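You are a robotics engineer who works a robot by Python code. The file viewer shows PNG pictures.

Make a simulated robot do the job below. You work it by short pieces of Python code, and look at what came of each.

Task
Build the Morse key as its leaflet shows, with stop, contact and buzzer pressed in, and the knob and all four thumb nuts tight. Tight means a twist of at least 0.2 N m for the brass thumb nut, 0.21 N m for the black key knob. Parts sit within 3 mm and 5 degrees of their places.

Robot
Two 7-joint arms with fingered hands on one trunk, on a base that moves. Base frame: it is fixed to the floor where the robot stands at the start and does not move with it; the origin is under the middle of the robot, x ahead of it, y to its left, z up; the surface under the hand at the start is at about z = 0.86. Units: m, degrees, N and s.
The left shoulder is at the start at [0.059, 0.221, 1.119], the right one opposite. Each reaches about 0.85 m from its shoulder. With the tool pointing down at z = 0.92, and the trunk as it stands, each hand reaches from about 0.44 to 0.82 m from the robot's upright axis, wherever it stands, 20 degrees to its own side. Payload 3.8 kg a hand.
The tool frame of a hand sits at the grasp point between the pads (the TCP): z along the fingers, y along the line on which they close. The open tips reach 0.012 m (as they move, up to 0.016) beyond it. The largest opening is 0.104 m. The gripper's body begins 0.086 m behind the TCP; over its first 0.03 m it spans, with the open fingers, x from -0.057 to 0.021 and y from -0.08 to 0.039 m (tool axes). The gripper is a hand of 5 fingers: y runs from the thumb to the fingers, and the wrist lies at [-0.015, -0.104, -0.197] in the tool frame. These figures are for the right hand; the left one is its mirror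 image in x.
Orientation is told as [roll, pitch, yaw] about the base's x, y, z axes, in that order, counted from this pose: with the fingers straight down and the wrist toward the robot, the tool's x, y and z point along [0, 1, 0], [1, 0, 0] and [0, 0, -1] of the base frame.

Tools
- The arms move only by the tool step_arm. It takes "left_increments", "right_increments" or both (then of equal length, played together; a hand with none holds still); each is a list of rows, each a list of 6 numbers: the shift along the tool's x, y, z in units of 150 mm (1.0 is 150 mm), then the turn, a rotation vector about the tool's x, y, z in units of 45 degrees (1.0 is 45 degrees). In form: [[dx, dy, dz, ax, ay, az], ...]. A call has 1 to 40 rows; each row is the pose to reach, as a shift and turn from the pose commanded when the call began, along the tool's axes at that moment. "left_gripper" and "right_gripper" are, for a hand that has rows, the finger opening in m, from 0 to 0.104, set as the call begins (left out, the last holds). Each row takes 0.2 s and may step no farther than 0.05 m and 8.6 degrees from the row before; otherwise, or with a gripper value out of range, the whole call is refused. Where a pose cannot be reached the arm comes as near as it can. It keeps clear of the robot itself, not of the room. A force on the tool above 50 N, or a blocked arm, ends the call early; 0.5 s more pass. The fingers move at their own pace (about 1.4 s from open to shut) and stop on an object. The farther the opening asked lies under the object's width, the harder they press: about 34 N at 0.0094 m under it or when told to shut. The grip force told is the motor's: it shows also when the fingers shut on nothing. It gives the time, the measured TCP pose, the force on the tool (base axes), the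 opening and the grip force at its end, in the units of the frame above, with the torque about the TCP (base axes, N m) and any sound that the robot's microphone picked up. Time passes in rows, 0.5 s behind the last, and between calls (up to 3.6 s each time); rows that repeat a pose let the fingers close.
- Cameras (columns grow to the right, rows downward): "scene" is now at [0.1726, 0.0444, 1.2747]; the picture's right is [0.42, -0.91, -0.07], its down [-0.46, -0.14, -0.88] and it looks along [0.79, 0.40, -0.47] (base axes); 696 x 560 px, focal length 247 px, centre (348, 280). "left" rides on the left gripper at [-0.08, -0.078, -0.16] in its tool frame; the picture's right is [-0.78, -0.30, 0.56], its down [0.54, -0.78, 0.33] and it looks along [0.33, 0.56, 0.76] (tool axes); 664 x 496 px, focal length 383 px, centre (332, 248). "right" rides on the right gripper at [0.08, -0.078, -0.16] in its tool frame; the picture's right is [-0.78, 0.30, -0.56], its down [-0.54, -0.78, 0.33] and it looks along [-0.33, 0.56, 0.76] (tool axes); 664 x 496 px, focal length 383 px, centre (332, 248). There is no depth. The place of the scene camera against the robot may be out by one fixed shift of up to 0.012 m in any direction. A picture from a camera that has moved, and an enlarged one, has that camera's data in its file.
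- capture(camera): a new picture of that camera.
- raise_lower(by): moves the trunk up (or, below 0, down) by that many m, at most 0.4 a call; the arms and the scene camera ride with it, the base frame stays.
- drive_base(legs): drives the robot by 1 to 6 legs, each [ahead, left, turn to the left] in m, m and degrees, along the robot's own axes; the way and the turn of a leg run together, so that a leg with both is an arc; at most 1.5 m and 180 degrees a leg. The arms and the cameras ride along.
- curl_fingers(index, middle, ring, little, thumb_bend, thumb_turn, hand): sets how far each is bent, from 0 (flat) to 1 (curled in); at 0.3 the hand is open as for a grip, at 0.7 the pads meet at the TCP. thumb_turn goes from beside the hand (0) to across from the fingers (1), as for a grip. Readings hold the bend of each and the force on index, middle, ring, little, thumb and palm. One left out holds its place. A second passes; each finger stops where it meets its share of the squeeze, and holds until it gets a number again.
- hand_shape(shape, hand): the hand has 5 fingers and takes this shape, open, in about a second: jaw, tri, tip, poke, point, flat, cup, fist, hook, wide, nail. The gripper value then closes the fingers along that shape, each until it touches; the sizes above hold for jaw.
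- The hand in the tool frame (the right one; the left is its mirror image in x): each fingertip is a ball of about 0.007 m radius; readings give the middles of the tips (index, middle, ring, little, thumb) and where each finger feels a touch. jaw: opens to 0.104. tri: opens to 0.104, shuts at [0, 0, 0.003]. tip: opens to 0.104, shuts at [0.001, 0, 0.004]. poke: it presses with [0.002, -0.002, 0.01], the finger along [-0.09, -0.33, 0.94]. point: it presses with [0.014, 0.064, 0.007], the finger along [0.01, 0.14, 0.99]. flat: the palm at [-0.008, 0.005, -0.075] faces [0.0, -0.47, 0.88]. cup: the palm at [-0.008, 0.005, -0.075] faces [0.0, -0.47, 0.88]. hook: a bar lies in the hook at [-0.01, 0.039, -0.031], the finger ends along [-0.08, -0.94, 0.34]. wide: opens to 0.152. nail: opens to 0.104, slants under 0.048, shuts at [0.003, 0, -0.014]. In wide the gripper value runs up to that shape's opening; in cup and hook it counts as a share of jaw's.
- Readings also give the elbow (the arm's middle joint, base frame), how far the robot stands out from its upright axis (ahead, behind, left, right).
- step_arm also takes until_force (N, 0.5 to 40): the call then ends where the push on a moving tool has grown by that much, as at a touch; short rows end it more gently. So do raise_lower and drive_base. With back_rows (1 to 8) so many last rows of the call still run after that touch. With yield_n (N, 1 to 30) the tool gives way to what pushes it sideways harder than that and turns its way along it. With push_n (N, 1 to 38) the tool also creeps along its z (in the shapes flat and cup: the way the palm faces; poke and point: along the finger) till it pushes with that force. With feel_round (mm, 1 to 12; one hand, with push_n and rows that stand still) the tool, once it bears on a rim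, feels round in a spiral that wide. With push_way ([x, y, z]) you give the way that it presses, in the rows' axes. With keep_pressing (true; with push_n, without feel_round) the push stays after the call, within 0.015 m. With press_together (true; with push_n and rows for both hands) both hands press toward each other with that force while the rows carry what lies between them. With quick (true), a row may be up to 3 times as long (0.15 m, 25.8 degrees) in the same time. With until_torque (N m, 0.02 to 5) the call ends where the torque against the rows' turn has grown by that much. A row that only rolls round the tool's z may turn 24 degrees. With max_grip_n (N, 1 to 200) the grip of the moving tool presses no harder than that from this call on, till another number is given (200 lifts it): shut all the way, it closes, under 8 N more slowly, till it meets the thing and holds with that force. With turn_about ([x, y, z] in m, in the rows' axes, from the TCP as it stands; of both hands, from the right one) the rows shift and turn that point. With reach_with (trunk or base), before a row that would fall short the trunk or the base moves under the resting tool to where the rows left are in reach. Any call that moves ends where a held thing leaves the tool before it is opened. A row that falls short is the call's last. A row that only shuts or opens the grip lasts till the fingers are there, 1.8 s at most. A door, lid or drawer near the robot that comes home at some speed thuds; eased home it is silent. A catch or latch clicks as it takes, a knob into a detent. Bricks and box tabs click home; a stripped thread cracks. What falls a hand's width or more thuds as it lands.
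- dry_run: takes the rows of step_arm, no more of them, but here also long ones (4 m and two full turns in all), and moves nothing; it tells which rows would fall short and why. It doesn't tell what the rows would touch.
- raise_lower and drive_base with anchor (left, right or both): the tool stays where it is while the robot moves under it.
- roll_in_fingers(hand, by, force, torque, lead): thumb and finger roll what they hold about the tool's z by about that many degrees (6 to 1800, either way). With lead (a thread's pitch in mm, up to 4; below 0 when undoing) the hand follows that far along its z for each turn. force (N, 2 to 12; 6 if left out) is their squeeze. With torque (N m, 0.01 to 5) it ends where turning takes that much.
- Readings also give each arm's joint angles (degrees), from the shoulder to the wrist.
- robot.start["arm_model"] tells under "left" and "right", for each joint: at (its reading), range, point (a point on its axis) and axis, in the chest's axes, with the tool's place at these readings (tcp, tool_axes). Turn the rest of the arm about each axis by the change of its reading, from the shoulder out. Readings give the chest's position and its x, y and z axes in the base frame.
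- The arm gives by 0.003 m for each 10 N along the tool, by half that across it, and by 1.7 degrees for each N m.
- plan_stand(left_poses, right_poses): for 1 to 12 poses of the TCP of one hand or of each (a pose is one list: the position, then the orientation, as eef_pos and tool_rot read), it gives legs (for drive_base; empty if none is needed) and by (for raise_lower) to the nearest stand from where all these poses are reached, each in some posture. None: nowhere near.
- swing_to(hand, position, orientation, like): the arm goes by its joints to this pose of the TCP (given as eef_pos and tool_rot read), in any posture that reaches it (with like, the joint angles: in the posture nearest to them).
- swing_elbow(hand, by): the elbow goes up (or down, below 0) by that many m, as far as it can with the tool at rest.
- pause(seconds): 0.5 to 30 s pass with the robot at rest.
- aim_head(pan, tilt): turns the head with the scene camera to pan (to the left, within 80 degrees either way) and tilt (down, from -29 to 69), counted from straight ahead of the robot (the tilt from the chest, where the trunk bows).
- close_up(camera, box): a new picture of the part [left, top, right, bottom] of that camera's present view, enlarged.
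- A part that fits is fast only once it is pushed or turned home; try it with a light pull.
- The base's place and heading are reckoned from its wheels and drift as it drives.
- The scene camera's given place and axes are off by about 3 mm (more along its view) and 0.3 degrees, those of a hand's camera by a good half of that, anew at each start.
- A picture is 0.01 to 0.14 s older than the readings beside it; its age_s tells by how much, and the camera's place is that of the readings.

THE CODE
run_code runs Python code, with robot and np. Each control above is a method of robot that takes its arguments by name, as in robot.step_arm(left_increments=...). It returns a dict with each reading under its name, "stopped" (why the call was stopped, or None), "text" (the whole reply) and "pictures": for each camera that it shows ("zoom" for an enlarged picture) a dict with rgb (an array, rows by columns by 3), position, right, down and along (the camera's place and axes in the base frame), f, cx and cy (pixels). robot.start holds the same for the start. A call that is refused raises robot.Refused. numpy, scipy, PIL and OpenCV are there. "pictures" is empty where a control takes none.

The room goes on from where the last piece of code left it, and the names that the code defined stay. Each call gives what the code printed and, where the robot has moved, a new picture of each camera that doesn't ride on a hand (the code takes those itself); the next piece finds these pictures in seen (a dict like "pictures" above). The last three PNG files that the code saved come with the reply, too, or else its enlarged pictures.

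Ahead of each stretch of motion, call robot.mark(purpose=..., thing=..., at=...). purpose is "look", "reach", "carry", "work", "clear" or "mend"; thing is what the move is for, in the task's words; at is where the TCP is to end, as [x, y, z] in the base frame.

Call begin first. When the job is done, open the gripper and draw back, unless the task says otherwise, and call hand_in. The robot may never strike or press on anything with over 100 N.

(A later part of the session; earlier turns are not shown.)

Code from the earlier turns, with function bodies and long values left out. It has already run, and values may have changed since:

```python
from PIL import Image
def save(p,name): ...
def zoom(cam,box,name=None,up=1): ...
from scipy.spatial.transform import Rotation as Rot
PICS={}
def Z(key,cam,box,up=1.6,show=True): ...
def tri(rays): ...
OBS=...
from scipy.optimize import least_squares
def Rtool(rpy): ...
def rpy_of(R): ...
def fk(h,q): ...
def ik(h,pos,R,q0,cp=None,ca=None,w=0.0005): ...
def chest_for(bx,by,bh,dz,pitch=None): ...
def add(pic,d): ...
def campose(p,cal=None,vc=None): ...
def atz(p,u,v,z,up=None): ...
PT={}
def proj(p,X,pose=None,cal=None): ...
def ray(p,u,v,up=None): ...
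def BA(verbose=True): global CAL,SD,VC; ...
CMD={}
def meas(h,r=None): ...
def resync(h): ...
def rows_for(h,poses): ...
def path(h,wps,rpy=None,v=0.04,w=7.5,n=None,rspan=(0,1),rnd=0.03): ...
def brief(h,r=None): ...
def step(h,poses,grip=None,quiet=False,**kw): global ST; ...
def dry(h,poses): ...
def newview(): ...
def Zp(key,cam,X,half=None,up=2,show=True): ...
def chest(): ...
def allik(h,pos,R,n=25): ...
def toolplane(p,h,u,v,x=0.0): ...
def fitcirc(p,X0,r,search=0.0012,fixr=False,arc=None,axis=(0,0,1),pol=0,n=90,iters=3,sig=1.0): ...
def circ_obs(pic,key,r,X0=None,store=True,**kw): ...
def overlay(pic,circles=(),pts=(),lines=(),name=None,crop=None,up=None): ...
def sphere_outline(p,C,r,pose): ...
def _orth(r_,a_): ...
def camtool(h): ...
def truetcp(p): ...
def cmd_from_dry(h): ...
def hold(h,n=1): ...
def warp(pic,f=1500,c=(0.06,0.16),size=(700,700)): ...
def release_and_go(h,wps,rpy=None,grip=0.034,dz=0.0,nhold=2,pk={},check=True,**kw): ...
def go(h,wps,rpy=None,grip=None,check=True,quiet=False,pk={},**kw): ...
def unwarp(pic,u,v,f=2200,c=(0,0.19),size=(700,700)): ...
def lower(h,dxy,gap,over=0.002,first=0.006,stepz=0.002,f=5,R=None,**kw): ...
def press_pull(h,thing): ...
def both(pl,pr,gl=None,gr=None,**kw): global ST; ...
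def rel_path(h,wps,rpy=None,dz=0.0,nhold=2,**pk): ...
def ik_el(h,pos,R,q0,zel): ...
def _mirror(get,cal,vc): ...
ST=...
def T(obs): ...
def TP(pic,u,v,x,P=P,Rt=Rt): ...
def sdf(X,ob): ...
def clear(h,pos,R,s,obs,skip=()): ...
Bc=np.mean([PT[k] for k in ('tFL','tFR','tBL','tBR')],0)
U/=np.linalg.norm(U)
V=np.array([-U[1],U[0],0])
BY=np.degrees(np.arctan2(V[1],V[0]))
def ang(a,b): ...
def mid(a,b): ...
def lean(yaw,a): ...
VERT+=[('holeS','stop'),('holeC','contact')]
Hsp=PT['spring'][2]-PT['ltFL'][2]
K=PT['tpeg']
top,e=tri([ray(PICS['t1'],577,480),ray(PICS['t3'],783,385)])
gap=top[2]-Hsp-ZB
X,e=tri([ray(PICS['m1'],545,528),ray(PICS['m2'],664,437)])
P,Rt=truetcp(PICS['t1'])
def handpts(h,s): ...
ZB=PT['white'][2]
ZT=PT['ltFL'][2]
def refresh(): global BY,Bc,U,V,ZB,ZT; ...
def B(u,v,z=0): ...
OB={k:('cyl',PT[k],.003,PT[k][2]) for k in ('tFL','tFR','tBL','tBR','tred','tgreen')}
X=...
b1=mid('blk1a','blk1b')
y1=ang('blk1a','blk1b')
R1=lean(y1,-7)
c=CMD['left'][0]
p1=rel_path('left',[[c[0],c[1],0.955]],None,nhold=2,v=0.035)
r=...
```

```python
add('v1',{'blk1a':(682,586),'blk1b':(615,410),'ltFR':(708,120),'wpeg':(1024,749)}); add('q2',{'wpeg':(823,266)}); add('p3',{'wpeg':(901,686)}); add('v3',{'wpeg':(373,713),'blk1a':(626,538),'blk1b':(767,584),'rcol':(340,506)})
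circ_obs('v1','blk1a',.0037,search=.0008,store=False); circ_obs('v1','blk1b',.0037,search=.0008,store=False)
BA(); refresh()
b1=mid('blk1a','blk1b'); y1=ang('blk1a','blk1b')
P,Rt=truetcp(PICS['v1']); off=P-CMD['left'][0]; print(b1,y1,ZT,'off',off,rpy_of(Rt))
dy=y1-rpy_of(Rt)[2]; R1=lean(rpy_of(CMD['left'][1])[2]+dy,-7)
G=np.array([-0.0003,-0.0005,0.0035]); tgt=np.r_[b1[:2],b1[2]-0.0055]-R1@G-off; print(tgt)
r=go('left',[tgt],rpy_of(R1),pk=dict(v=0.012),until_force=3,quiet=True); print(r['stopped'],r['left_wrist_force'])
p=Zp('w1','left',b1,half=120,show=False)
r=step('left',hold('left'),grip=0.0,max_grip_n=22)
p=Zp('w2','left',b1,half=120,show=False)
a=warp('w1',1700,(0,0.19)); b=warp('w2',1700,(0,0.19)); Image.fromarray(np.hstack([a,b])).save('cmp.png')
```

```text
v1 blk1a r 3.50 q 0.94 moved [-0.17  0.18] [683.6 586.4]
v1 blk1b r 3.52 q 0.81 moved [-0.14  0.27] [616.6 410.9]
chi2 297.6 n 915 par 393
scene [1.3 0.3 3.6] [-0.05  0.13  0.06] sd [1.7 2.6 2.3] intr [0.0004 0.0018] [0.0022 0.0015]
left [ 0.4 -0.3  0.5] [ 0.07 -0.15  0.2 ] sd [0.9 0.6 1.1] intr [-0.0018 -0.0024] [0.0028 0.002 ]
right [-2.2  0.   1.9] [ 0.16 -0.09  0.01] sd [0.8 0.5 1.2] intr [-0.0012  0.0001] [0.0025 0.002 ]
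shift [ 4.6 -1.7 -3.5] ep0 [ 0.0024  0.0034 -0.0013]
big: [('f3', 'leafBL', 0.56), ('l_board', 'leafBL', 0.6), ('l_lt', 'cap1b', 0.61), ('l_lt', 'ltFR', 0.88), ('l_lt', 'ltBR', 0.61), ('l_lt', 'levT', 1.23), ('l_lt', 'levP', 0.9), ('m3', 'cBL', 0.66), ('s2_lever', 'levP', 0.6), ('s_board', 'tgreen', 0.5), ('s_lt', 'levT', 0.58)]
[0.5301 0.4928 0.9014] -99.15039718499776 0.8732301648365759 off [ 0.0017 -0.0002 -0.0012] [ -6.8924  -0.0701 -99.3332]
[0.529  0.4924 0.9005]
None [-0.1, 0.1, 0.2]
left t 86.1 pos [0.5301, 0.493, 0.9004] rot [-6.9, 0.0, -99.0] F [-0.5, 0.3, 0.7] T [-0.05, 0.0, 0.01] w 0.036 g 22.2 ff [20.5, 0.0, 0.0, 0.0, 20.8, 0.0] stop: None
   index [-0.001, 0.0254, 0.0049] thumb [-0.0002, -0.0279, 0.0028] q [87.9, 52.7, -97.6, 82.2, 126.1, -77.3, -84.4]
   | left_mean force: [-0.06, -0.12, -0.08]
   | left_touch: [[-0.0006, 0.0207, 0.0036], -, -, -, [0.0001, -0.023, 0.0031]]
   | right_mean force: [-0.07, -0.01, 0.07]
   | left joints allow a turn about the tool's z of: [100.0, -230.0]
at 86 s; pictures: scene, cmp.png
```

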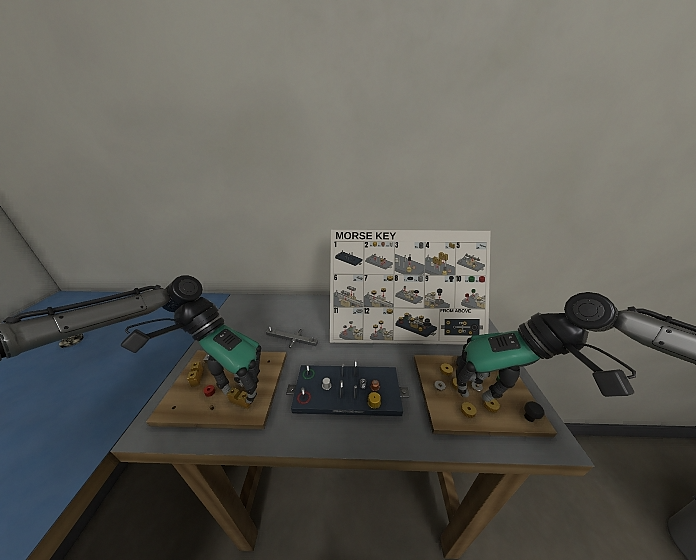

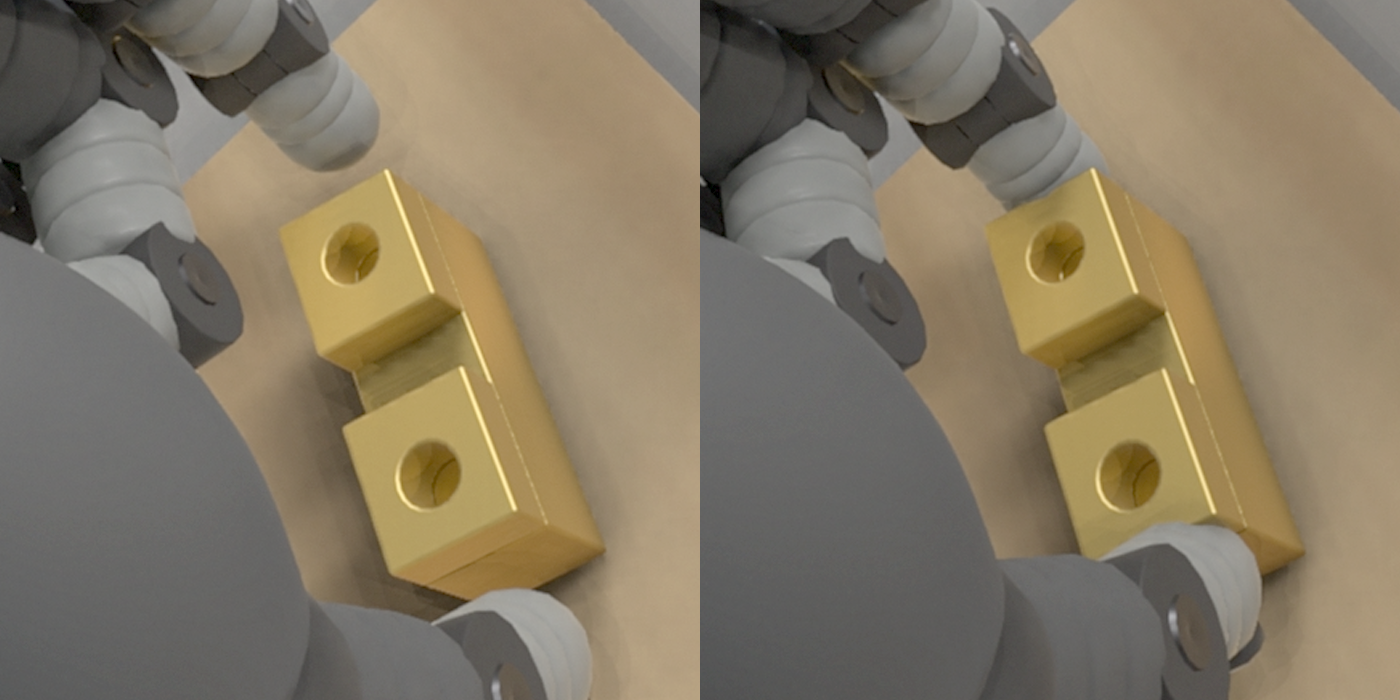

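```python
uw=lambda u,v: unwarp('w1',u,v,1700)
add('w1',{'blk1b':uw(351,253),'blk1a':uw(428,474)}); BA(False); refresh()
b1=mid('blk1a','blk1b'); y1=ang('blk1a','blk1b'); Rb=Rot.from_euler('z',y1,degrees=True).as_matrix()
for uv in ((388,170),(281,228),(515,511),(391,573),(434,291),(319,353),(462,368),(344,428)): print(np.round(Rb.T@(atz(PICS['w1'],*uw(*uv),b1[2])-b1)*1000,1),end=' ')
print('bottom',np.round(Rb.T@(atz(PICS['w1'],*uw(605,550),ZT)-b1)*1000,1))
Pw,Rw=truetcp(PICS['w1']); blk_t=(Rw.T@(b1-[0,0,0.028]-Pw),Rw.T@Rb); print(blk_t)
R2=lean(BY-90,-7); c=CMD['left'][0]; tg=B(0,26,56)-R2@blk_t[0]-off; print(tg)
robot.mark(purpose="carry",thing="bearing block",at=[float(tg[0]),float(tg[1]),0.905])
r=go('left',[[c[0],c[1],0.985],[tg[0],tg[1],0.985],tg],rpy_of(R2),pk=dict(rspan=(0.15,0.8),rnd=0.035))
X=B(0,26,62)
p=Zp('x1','left',X,half=150,show=False); overlay('x1',pts=[PT[k] for k in ('tFL','tFR','tBL','tBR','buzz2','contact2','tred','tgreen')])
p=Zp('x2','scene',X,show=False); p=Zp('x3','right',X-[0,0,0.005],half=70,show=False)
overlay('x2',crop=(350,250,1150,1000),pts=[PT[k] for k in ('tFL','tFR','tBL','tBR','buzz2','contact2')]); overlay('x3',pts=[PT[k] for k in ('tFL','tFR','tBL','tBR','buzz2','contact2')])
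```

```text
[21.2 -7.8  0. ] [21.5  7.3  0. ] [-21.7  -7.7   0. ] [-21.8   7.6   0. ] [ 4.7 -7.9  0. ] [4.6 7.7 0. ] [-5.  -7.8  0. ] [-4.9  7.6  0. ] bottom [-21.4  -7.5 -28.1]
(array([ 0.0023, -0.0023,  0.0266]), array([[-0.0007,  0.9923, -0.124 ],
       [ 1.    ,  0.0007, -0.0002],
       [-0.0002, -0.124 , -0.9923]]))
[0.6215 0.2815 0.961 ]
left t 89.6 pos [0.6216, 0.283, 0.9596] rot [-6.9, 0.0, -82.9] F [-0.2, -0.5, -0.5] T [-0.03, -0.01, 0.01] w 0.0343 g 21.9 ff [21.5, 0.0, 0.0, 0.0, 21.5, 0.0] stop: None
   index [0.001, 0.0246, 0.0042] thumb [0.002, -0.0268, 0.0032] q [94.6, 24.8, -97.3, 72.6, 125.2, -62.4, -52.0]
   | left_touch: [[0.0016, 0.0205, 0.0041], -, -, -, [0.0021, -0.0224, 0.0032]]
   | left joints allow a turn about the tool's z of: [50.0, -200.0]
at 90 s; pictures: scene, x1_o.png, x2_o.png, x3_o.png
```

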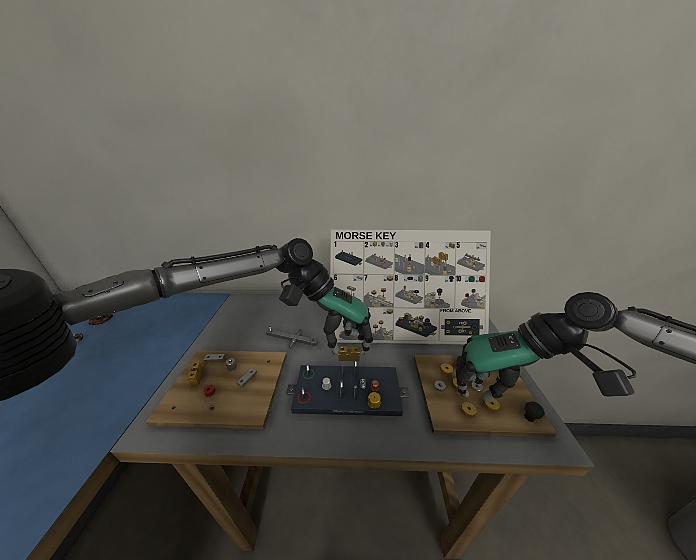

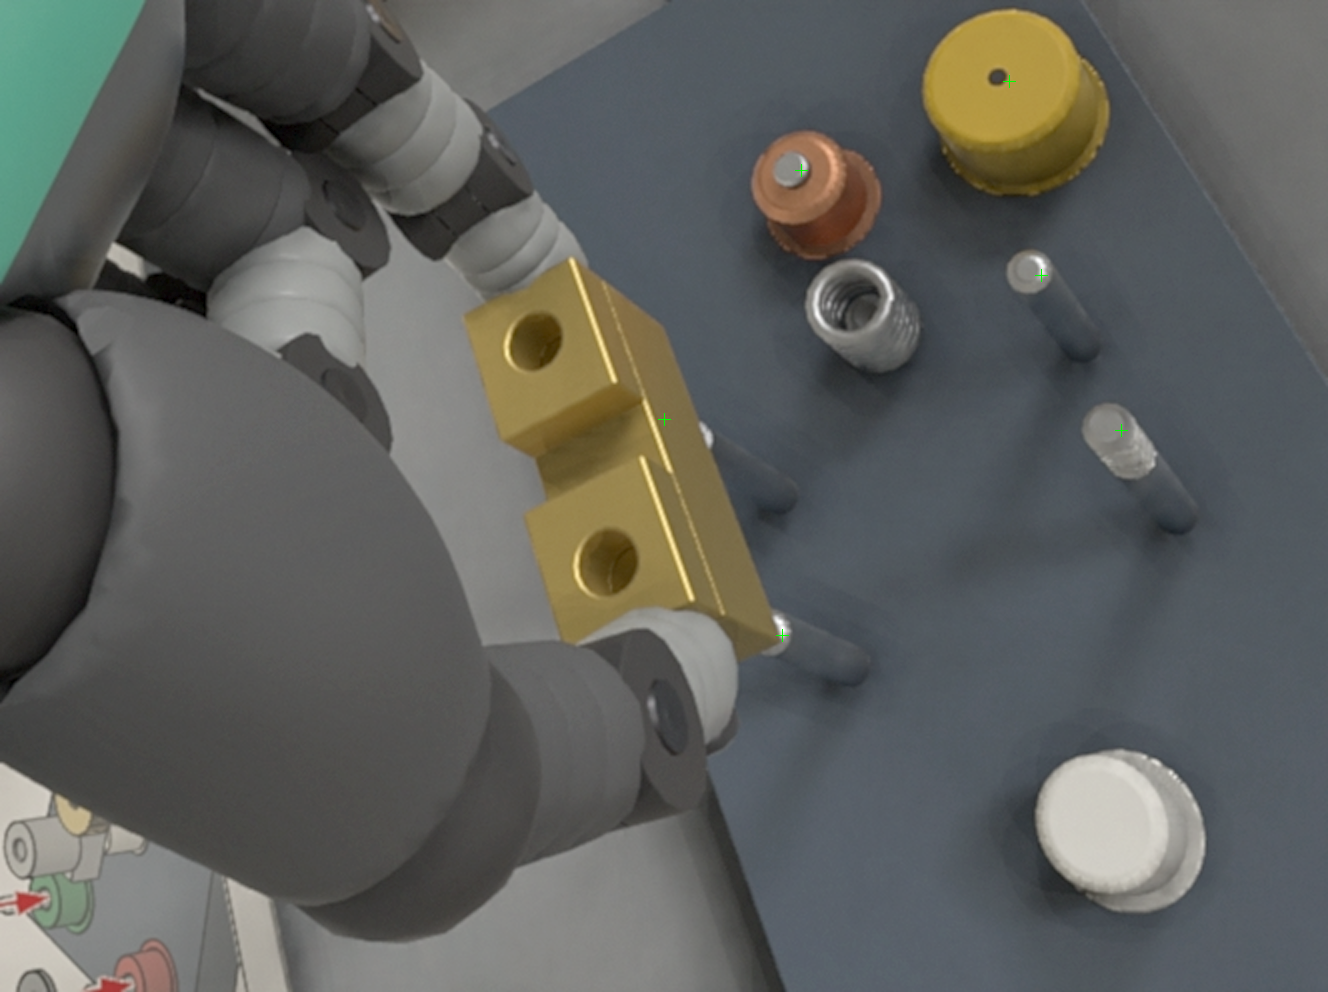

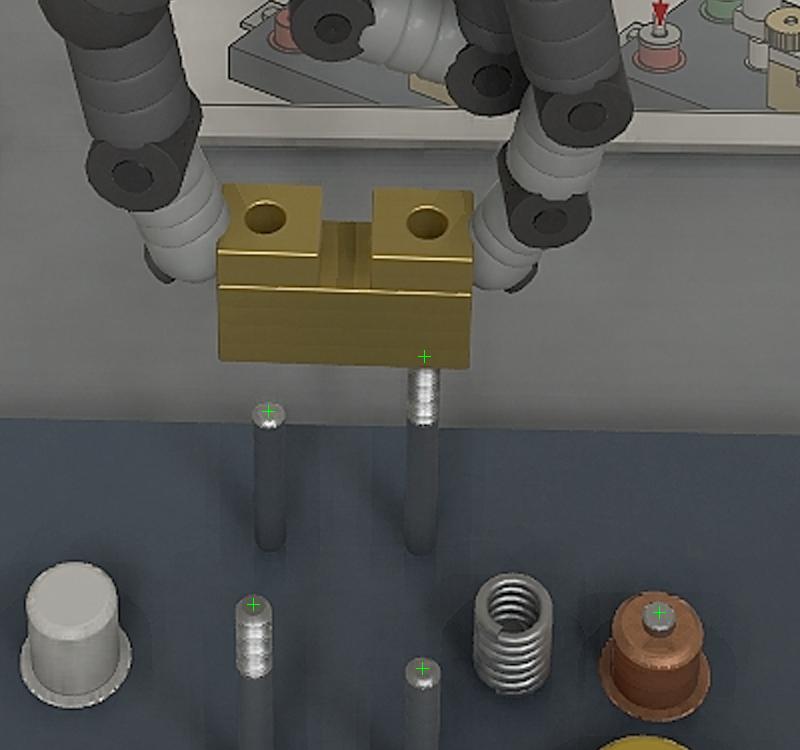

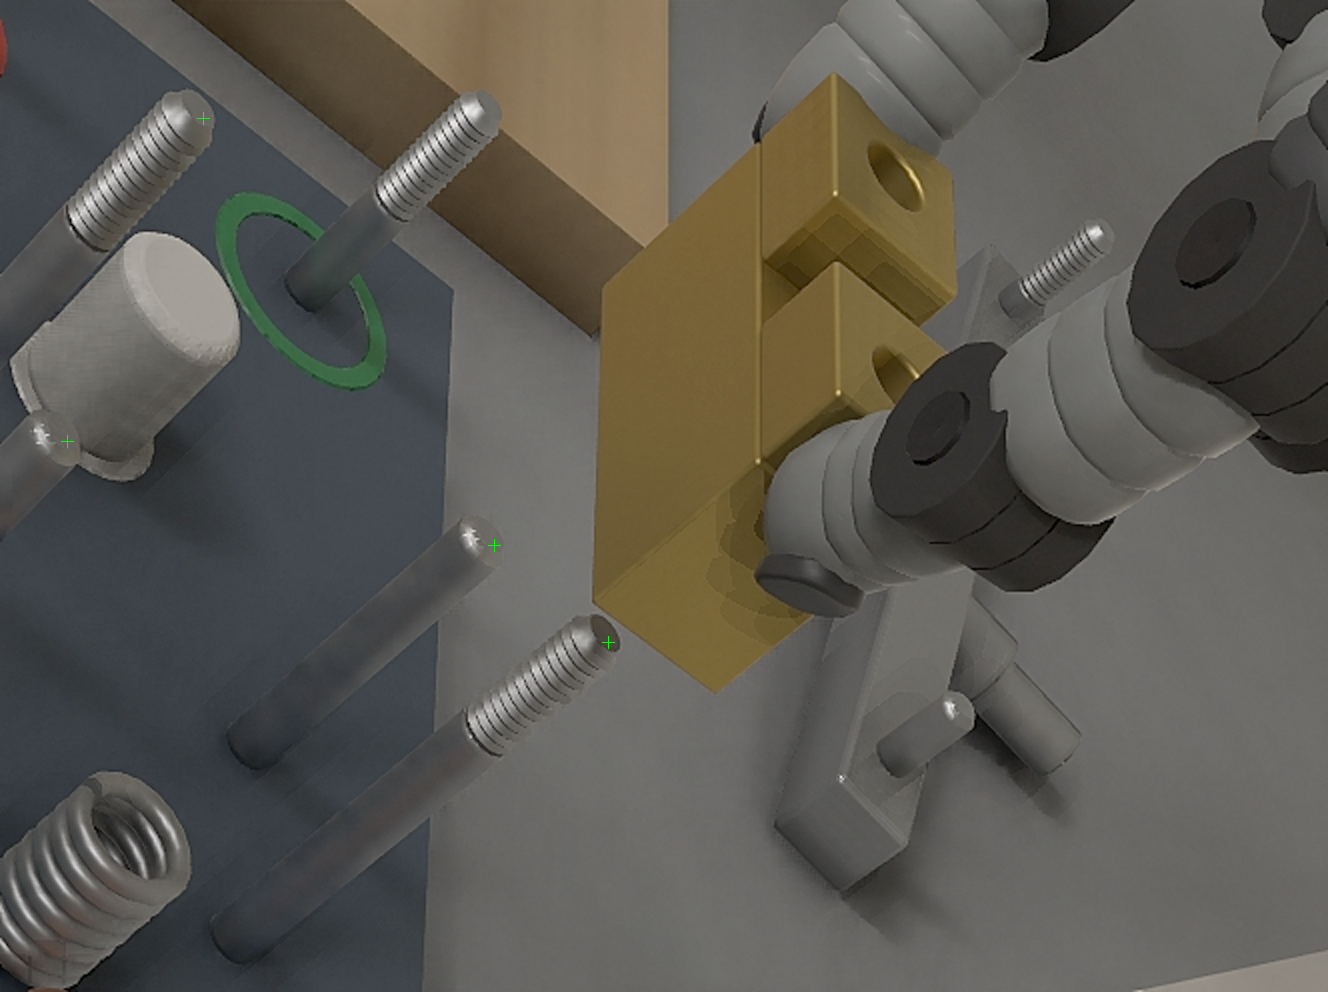

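```python
add('x1',{'buzz2':(997,76),'contact2':(790,168),'tFR':(1028,270),'tFL':(1107,424),'stop2':(1099,820)})
add('x2',{'tFL':(603,856),'tFR':(773,919),'tBL':(619,662),'contact2':(1009,864),'stop2':(422,847)})
add('x3',{'tFL':(196,109),'tFR':(59,433),'tBL':(486,537),'tBR':(603,634),'tgreen':(485,107),'cBL':(453,290),'levT':(1102,231),'levP':(961,707),'stop2':(185,288)})
VERT.append(('stop2','white'))
for k,c_ in (('levT','l_lt'),('levP','l_lt'),('ltFR','l_lt'),('levT','s_lt'),('levP','s2_lever')): OBS[k].pop(c_,None)
BA(); refresh()
def pnp(obs,p0,R0_):
    def f(x):
        R=Rot.from_rotvec(x[3:]).as_matrix()@R0_; out=[]
        for k,L in obs.items():
            p=PICS[k]; M=np.array([m for m,_ in L])/1000; uv=np.array([u for _,u in L])/p['up']; W_=x[:3]+M@R.T; o,Rc_=campose(p); dist=(W_-o)@Rc_[:,2]
            out.append(((proj(p,W_,(o,Rc_))-uv)*(dist/p['f'])[:,None]*1000).ravel())
        return np.concatenate(out)
    s=least_squares(f,np.r_[p0,0,0,0],x_scale=[.001]*3+[.02]*3,loss='soft_l1',f_scale=0.3)
    print('res mm',np.round(np.linalg.norm(s.fun.reshape(-1,2),axis=1),2))
    return s.x[:3],Rot.from_rotvec(s.x[3:]).as_matrix()@R0_
RB=lambda: np.array([U,V,[0,0,1]]).T
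def inB(X): return np.round(RB().T@(X-Bc)*1000,2)
pb,Rb=pnp({'x1':[((14,0,28),(533,341)),((-14,0,28),(606,562)),((21.7,-7.7,28),(572,260)),((21.7,7.7,28),(465,318)),((-21.7,-7.7,0),(781,640)),((4.8,7.7,28),(503,441)),((-4.8,7.7,28),(525,517)),((-4.8,-7.7,28),(643,459))],
 'x2':[((-14,0,28),(615,467)),((14,0,28),(777,472)),((-21.9,-7.9,0),(569,610)),((21.9,-7.9,0),(820,618))],
 'x3':[((-21.7,-7.7,28),(835,74)),((-21.8,-7.8,0),(604,289)),((21.8,-7.8,0),(593,601)),((21.8,7.8,0),(716,693)),((-14,0,28),(895,176)),((21.7,-7.7,28),(839,393)),((-4.8,-7.7,28),(836,194))]},B(0,26,56),RB())
print(inB(pb),np.degrees(Rot.from_matrix(RB().T@Rb).as_rotvec()))
for k in ('tBL','tBR','tFL','tFR'): print(k,inB(PT[k]))
P,Rt=truetcp(PICS['x1']); print('tcp',P,CMD['left'][0])
```

```text
chi2 284.7 n 973 par 420
scene [0.6 0.4 3.1] [-0.03  0.14  0.05] sd [1.7 2.6 2.3] intr [0.0006 0.0019] [0.0021 0.0015]
left [ 0.5 -0.2  0.2] [ 0.07 -0.09  0.19] sd [0.9 0.6 1.1] intr [-0.0002 -0.0025] [0.0027 0.002 ]
right [-2.4  0.2  2.1] [ 0.16 -0.07  0.01] sd [0.8 0.5 1.1] intr [-0.0016  0.0002] [0.0024 0.002 ]
shift [ 4.7 -2.2 -3.9] ep0 [ 0.0026  0.0036 -0.0014]
big: [('f3', 'leafBL', 0.55), ('l_lt', 'stop', 0.61), ('l_lt', 'ltBR', 0.68), ('m3', 'cBL', 0.76)]
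res mm [0.29 0.19 0.15 0.28 0.24 0.27 0.22 0.26 0.12 0.11 0.24 0.45 0.2  0.4  0.45 0.36 0.14 0.24 0.27]
[-0.28 26.48 56.69] [ 1.2618  0.1605 -0.7377]
tBL [-13.94  26.05  35.03]
tBR [14.05 25.83 50.62]
tFL [-14.04 -26.01  50.59]
tFR [ 13.92 -25.88  34.99]
tcp [0.6211 0.2818 0.962 ] [0.6215 0.2815 0.961 ]
at 90 s; pictures: none, as the robot has not moved
```

```python
def corrected(h,pb,Rb,pt,Rt_,ptrue):
    """commanded hand pose that brings the held part from (pb,Rb) to (pt,Rt_); ptrue = the TCP as the pictures place it"""
    dR=Rt_@Rb.T; newtrue=pt+dR@(ptrue-pb); return CMD[h][0]+(newtrue-ptrue),dR@CMD[h][1]
def slide(h,pose,gap,over=0.0015,first=0.003,stepz=0.005,f=4,**kw):
    c,R=pose; n=int(np.ceil((gap+over-first)/stepz)); zz=[0.0005,first]+list(np.linspace(first,gap+over,n+1)[1:]); print('seat cmd z',round(c[2]-gap,4))
    r=step(h,[(c-[0,0,z],R) for z in zz],until_force=f,**kw)
    if r['stopped']: CMD[h]=(CMD[h][0],R); CMD[h]=(cmd_from_dry(h),R); print('cmd',CMD[h][0])
    return r
gap=pb[2]-ZB
pose=corrected('left',pb,Rb,B(0,26,gap*1000),RB()@Rot.from_euler('z',-0.15,degrees=True).as_matrix(),P); print(pose[0],rpy_of(pose[1]))
r=slide('left',pose,gap)
p=Zp('y1','right',B(0,26,20),half=70,show=False); overlay('y1')
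```

```text
[0.6217 0.2813 0.9611] [ -8.2627  -0.1533 -82.4145]
seat cmd z 0.9044
left t 92.8 pos [0.6204, 0.2827, 0.9051] rot [-8.2, -0.1, -82.5] F [1.2, 0.5, 1.3] T [-0.04, -0.03, 0.01] w 0.0344 g 22.1 ff [21.7, 0.0, 0.0, 0.0, 21.6, 0.0] stop: None
   index [0.001, 0.0246, 0.0042] thumb [0.001, -0.0271, 0.0024] q [88.7, 22.5, -98.5, 67.9, 124.7, -59.7, -56.1]
   | left_touch: [[0.0008, 0.0208, 0.0038], -, -, -, [0.0005, -0.023, 0.0032]]
   | left joints allow a turn about the tool's z of: [40.0, -190.0]
at 93 s; pictures: scene, y1_o.png
```

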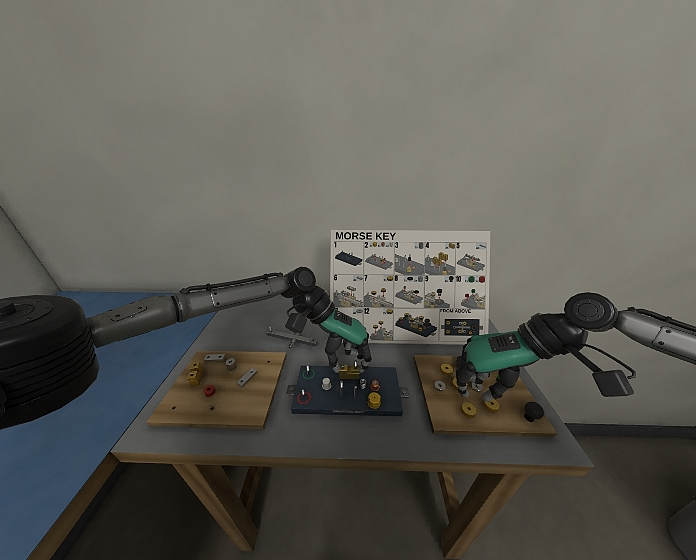

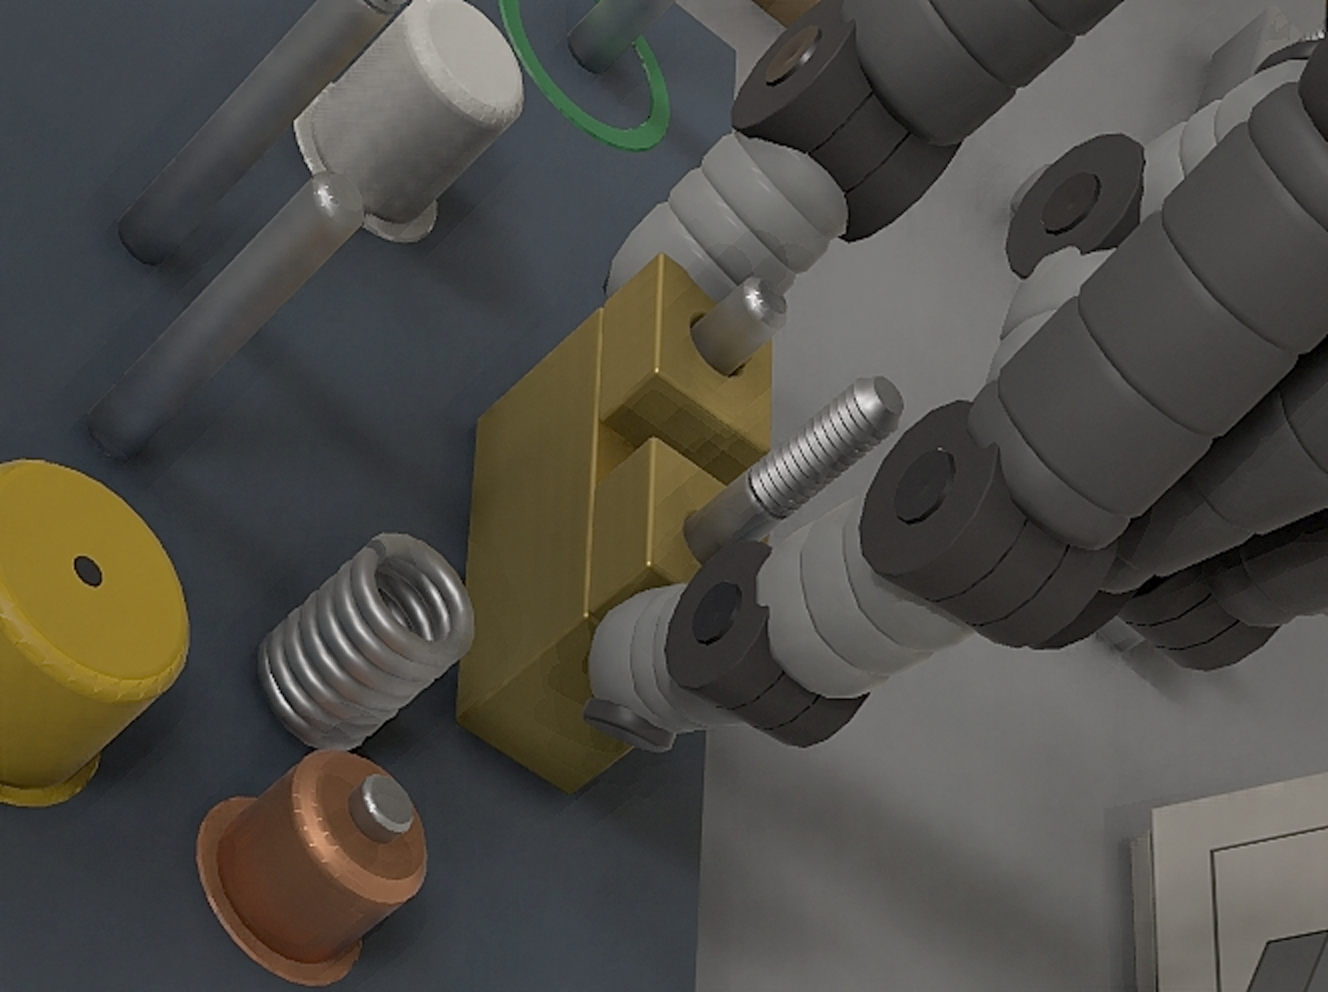

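```python
b2=mid('blk2a','blk2b'); y2=ang('blk2a','blk2b'); print(b2,y2); c=CMD['left'][0]
robot.mark(purpose="reach",thing="bearing block",at=[float(b2[0]),float(b2[1]),0.9])
r=release_and_go('left',[[c[0],c[1],0.975],[b2[0]-0.001,b2[1],0.975],[b2[0]-0.001,b2[1],0.927]],[0,0,y2],grip=0.054,dz=0.001,pk=dict(rspan=(0.12,0.92),rnd=0.03))
p=Zp('z1','left',b2,half=170,show=False); overlay('z1',pts=[PT[k] for k in ('cap1a','cap1b','weight','blk2a','blk2b','cap2a','cap2b','rcol','ltBL','holeC','holeS')])
p=Zp('z2','scene',Bc,show=False); overlay('z2',crop=(300,250,1100,850))
```

```text
[0.5698 0.6203 0.9011] 24.548629076748245
left t 98.7 pos [0.5687, 0.621, 0.9279] rot [0.0, 0.0, 24.3] F [-0.2, 0.1, 0.0] T [0.01, 0.0, 0.01] w 0.0542 g 0.0 ff [0.1, 0.0, 0.0, 0.0, 0.0, 0.0] stop: None
   index [0.0003, 0.0346, 0.0043] thumb [-0.001, -0.0358, 0.0023] q [111.8, 73.3, -122.2, 112.8, 52.0, -55.4, 70.3]
   | left joints allow a turn about the tool's z of: [200.0, -130.0]
at 99 s; pictures: scene, z1_o.png, z2_o.png
```

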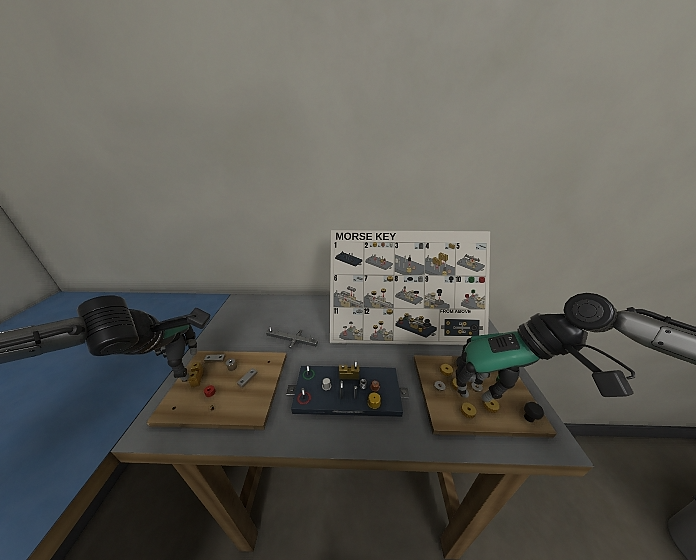

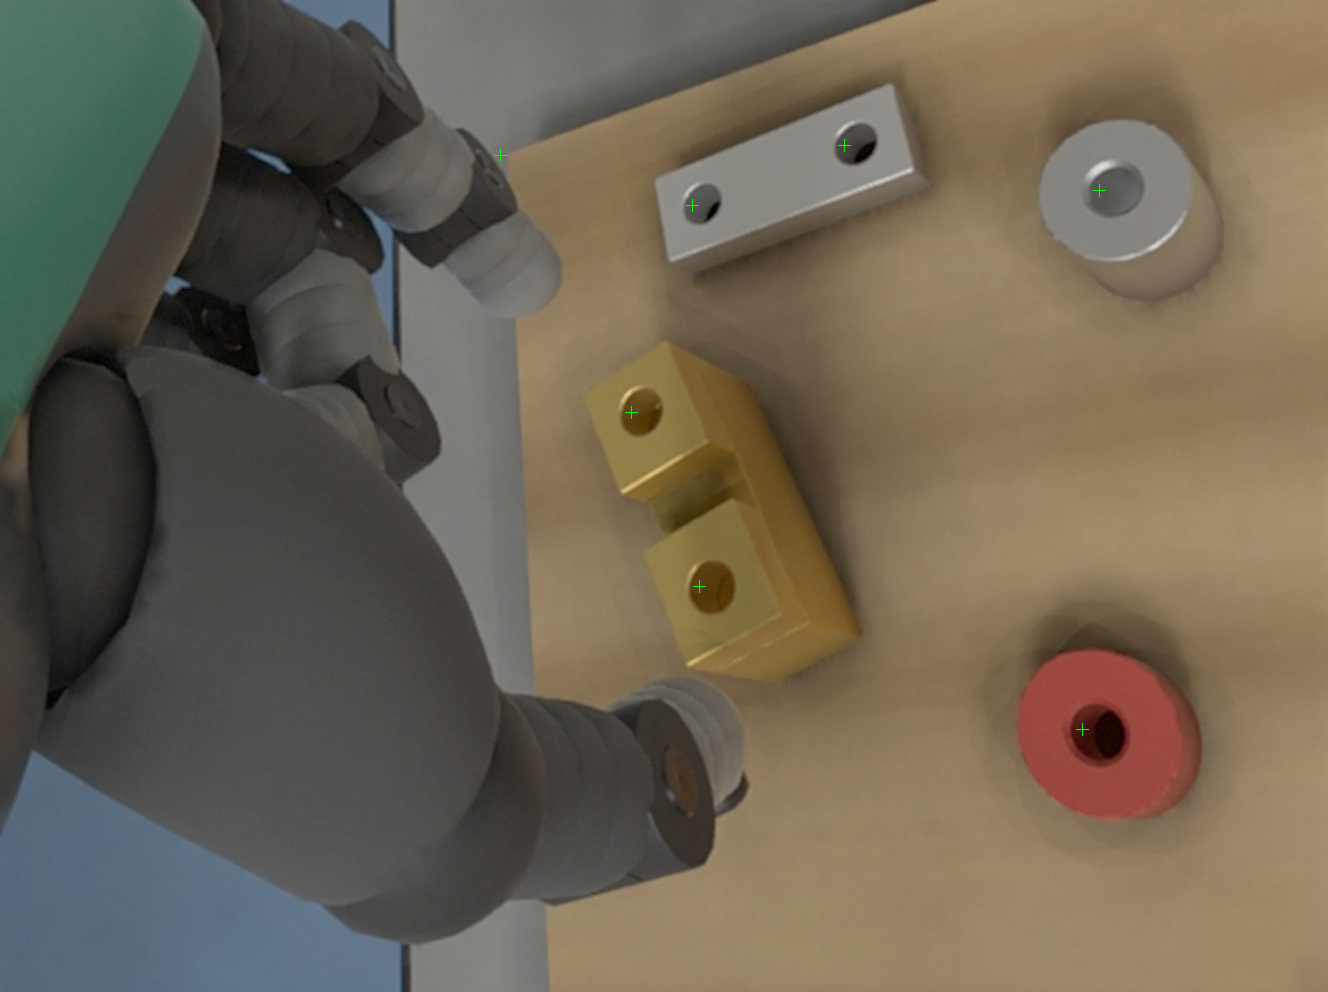

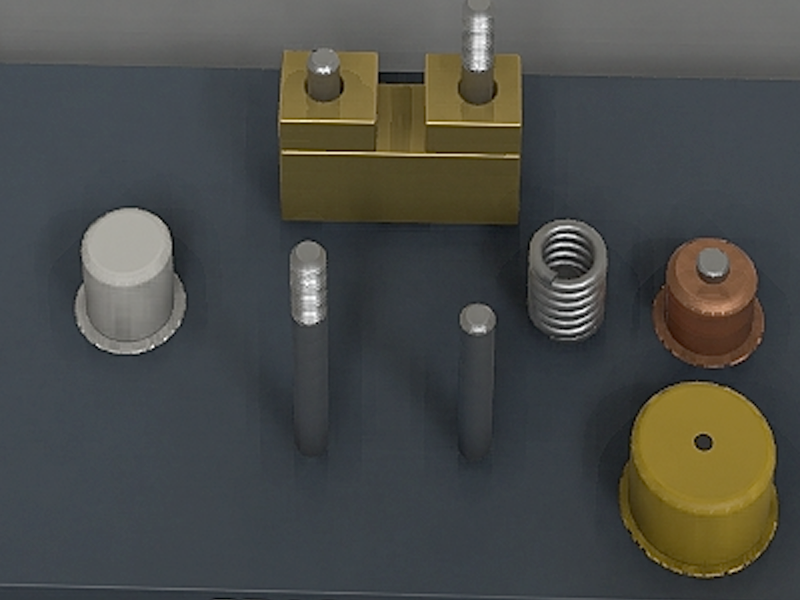

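```python
add('z1',{'blk2a':(711,586),'blk2b':(641,411),'cap2a':(702,204),'cap2b':(856,143),'weight':(1113,188),'rcol':(1096,733)})
BA(False); refresh()
b2=mid('blk2a','blk2b'); y2=ang('blk2a','blk2b')
P,Rt=truetcp(PICS['z1']); off=P-CMD['left'][0]; print(b2,y2,ZT,'off',off,rpy_of(Rt))
dy=y2-rpy_of(Rt)[2]; R1=lean(rpy_of(CMD['left'][1])[2]+dy,0)
G=np.array([0.0003,-0.0005,0.0035]); tgt=np.r_[b2[:2],b2[2]-0.0050]-R1@G-off; print(tgt)
r=go('left',[tgt],rpy_of(R1),pk=dict(v=0.012),until_force=3,quiet=True); print(r['stopped'],r['left_wrist_force'])
p=Zp('w1','left',b2,half=120,show=False) if False else Zp('A1','left',b2,half=120,show=False)
r=step('left',hold('left'),grip=0.0,max_grip_n=22)
p=Zp('A2','left',b2,half=120,show=False)
a=warp('A1',1700,(0,0.19)); b=warp('A2',1700,(0,0.19)); Image.fromarray(np.hstack([a,b])).save('cmp.png')
```

```text
[0.57   0.6201 0.9015] 24.600191305497347 0.8733447303884851 off [0.0003 0.0015 0.0006] [-0.033  -0.0664 24.3489]
[0.5702 0.6185 0.8994]
None [-0.7, -0.6, -0.5]
left t 101.8 pos [0.57, 0.6205, 0.8988] rot [0.0, 0.1, 24.8] F [1.0, 0.2, 0.1] T [-0.01, 0.0, 0.0] w 0.0357 g 22.6 ff [20.2, 0.1, 0.0, 0.0, 19.9, 0.0] stop: None
   index [0.0012, 0.0249, 0.0044] thumb [0.0002, -0.0265, 0.0032] q [107.9, 71.4, -122.7, 111.1, 48.3, -53.0, 74.4]
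   | left_mean force: [0.06, 0.09, 0.17]
   | left_touch: [[0.0003, 0.0206, 0.0045], -, -, -, [-0.0002, -0.0228, 0.0032]]
   | right_mean force: [-0.09, -0.04, 0.13]
   | left joints allow a turn about the tool's z of: [200.0, -130.0]
at 102 s; pictures: scene, cmp.png
```

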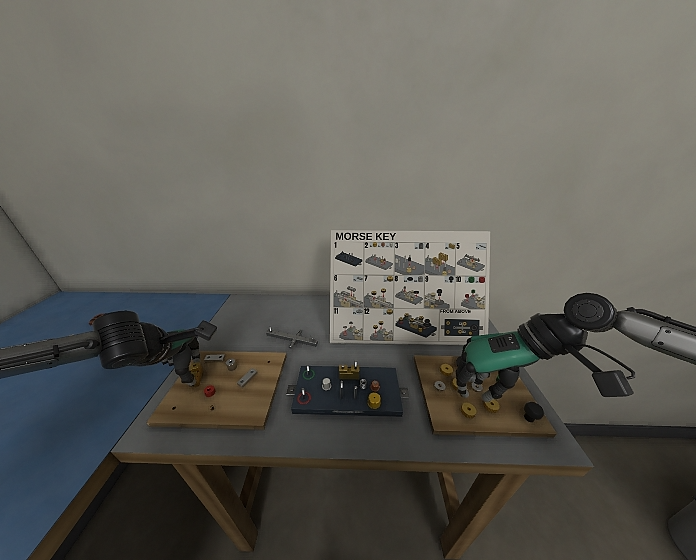

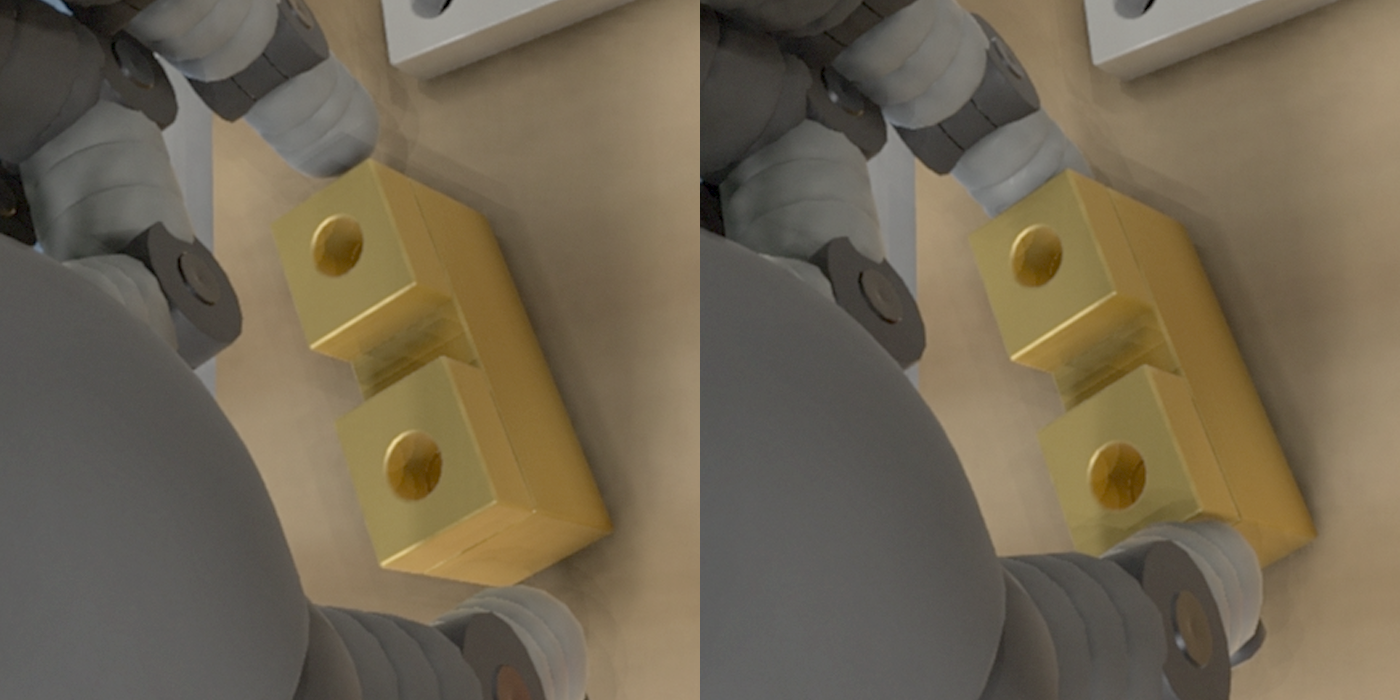

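```python
R2=lean(BY-90,0); c=CMD['left'][0]; tg=B(0,-26,56)-R2@np.array([0.0005,-0.0012,0.0262])-np.array([0,0,0.0008]); print(tg)
robot.mark(purpose="carry",thing="bearing block",at=[float(tg[0]),float(tg[1]),0.904])
r=go('left',[[c[0],c[1],0.98],[tg[0],tg[1],0.98],tg],rpy_of(R2),pk=dict(rspan=(0.1,0.9),rnd=0.03))
X=B(0,-26,62)
p=Zp('B1','left',X,half=150,show=False); overlay('B1',pts=[PT[k] for k in ('tFL','tFR','tBL','tBR','buzz2','contact2','tred','tgreen','stop2')])
p=Zp('B2','scene',X,show=False); p=Zp('B3','right',X-[0,0,0.012],half=75,show=False)
overlay('B2',crop=(350,250,1150,1000),pts=[PT[k] for k in ('tFL','tFR','tBL','tBR','buzz2','contact2','stop2')]); overlay('B3',pts=[PT[k] for k in ('tFL','tFR','tBL','tBR','buzz2','contact2','stop2','tred','tgreen')])
```

```text
[0.5701 0.2757 0.9587]
left t 107.5 pos [0.5713, 0.2763, 0.959] rot [-0.1, 0.0, -82.9] F [0.5, 1.1, -1.9] T [-0.01, -0.01, 0.02] w 0.0347 g 21.9 ff [20.6, 0.0, 0.0, 0.0, 20.4, 0.0] stop: None
   index [0.0012, 0.0249, 0.0044] thumb [0.0007, -0.0269, 0.0027] q [99.4, 34.5, -102.5, 95.1, 117.2, -49.8, -42.5]
   | left_touch: [[0.0012, 0.0218, 0.0042], -, -, -, [0.0012, -0.0218, 0.0031]]
   | left joints allow a turn about the tool's z of: [140.0, -30.0]
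at 107 s; pictures: scene, B1_o.png, B2_o.png, B3_o.png
```

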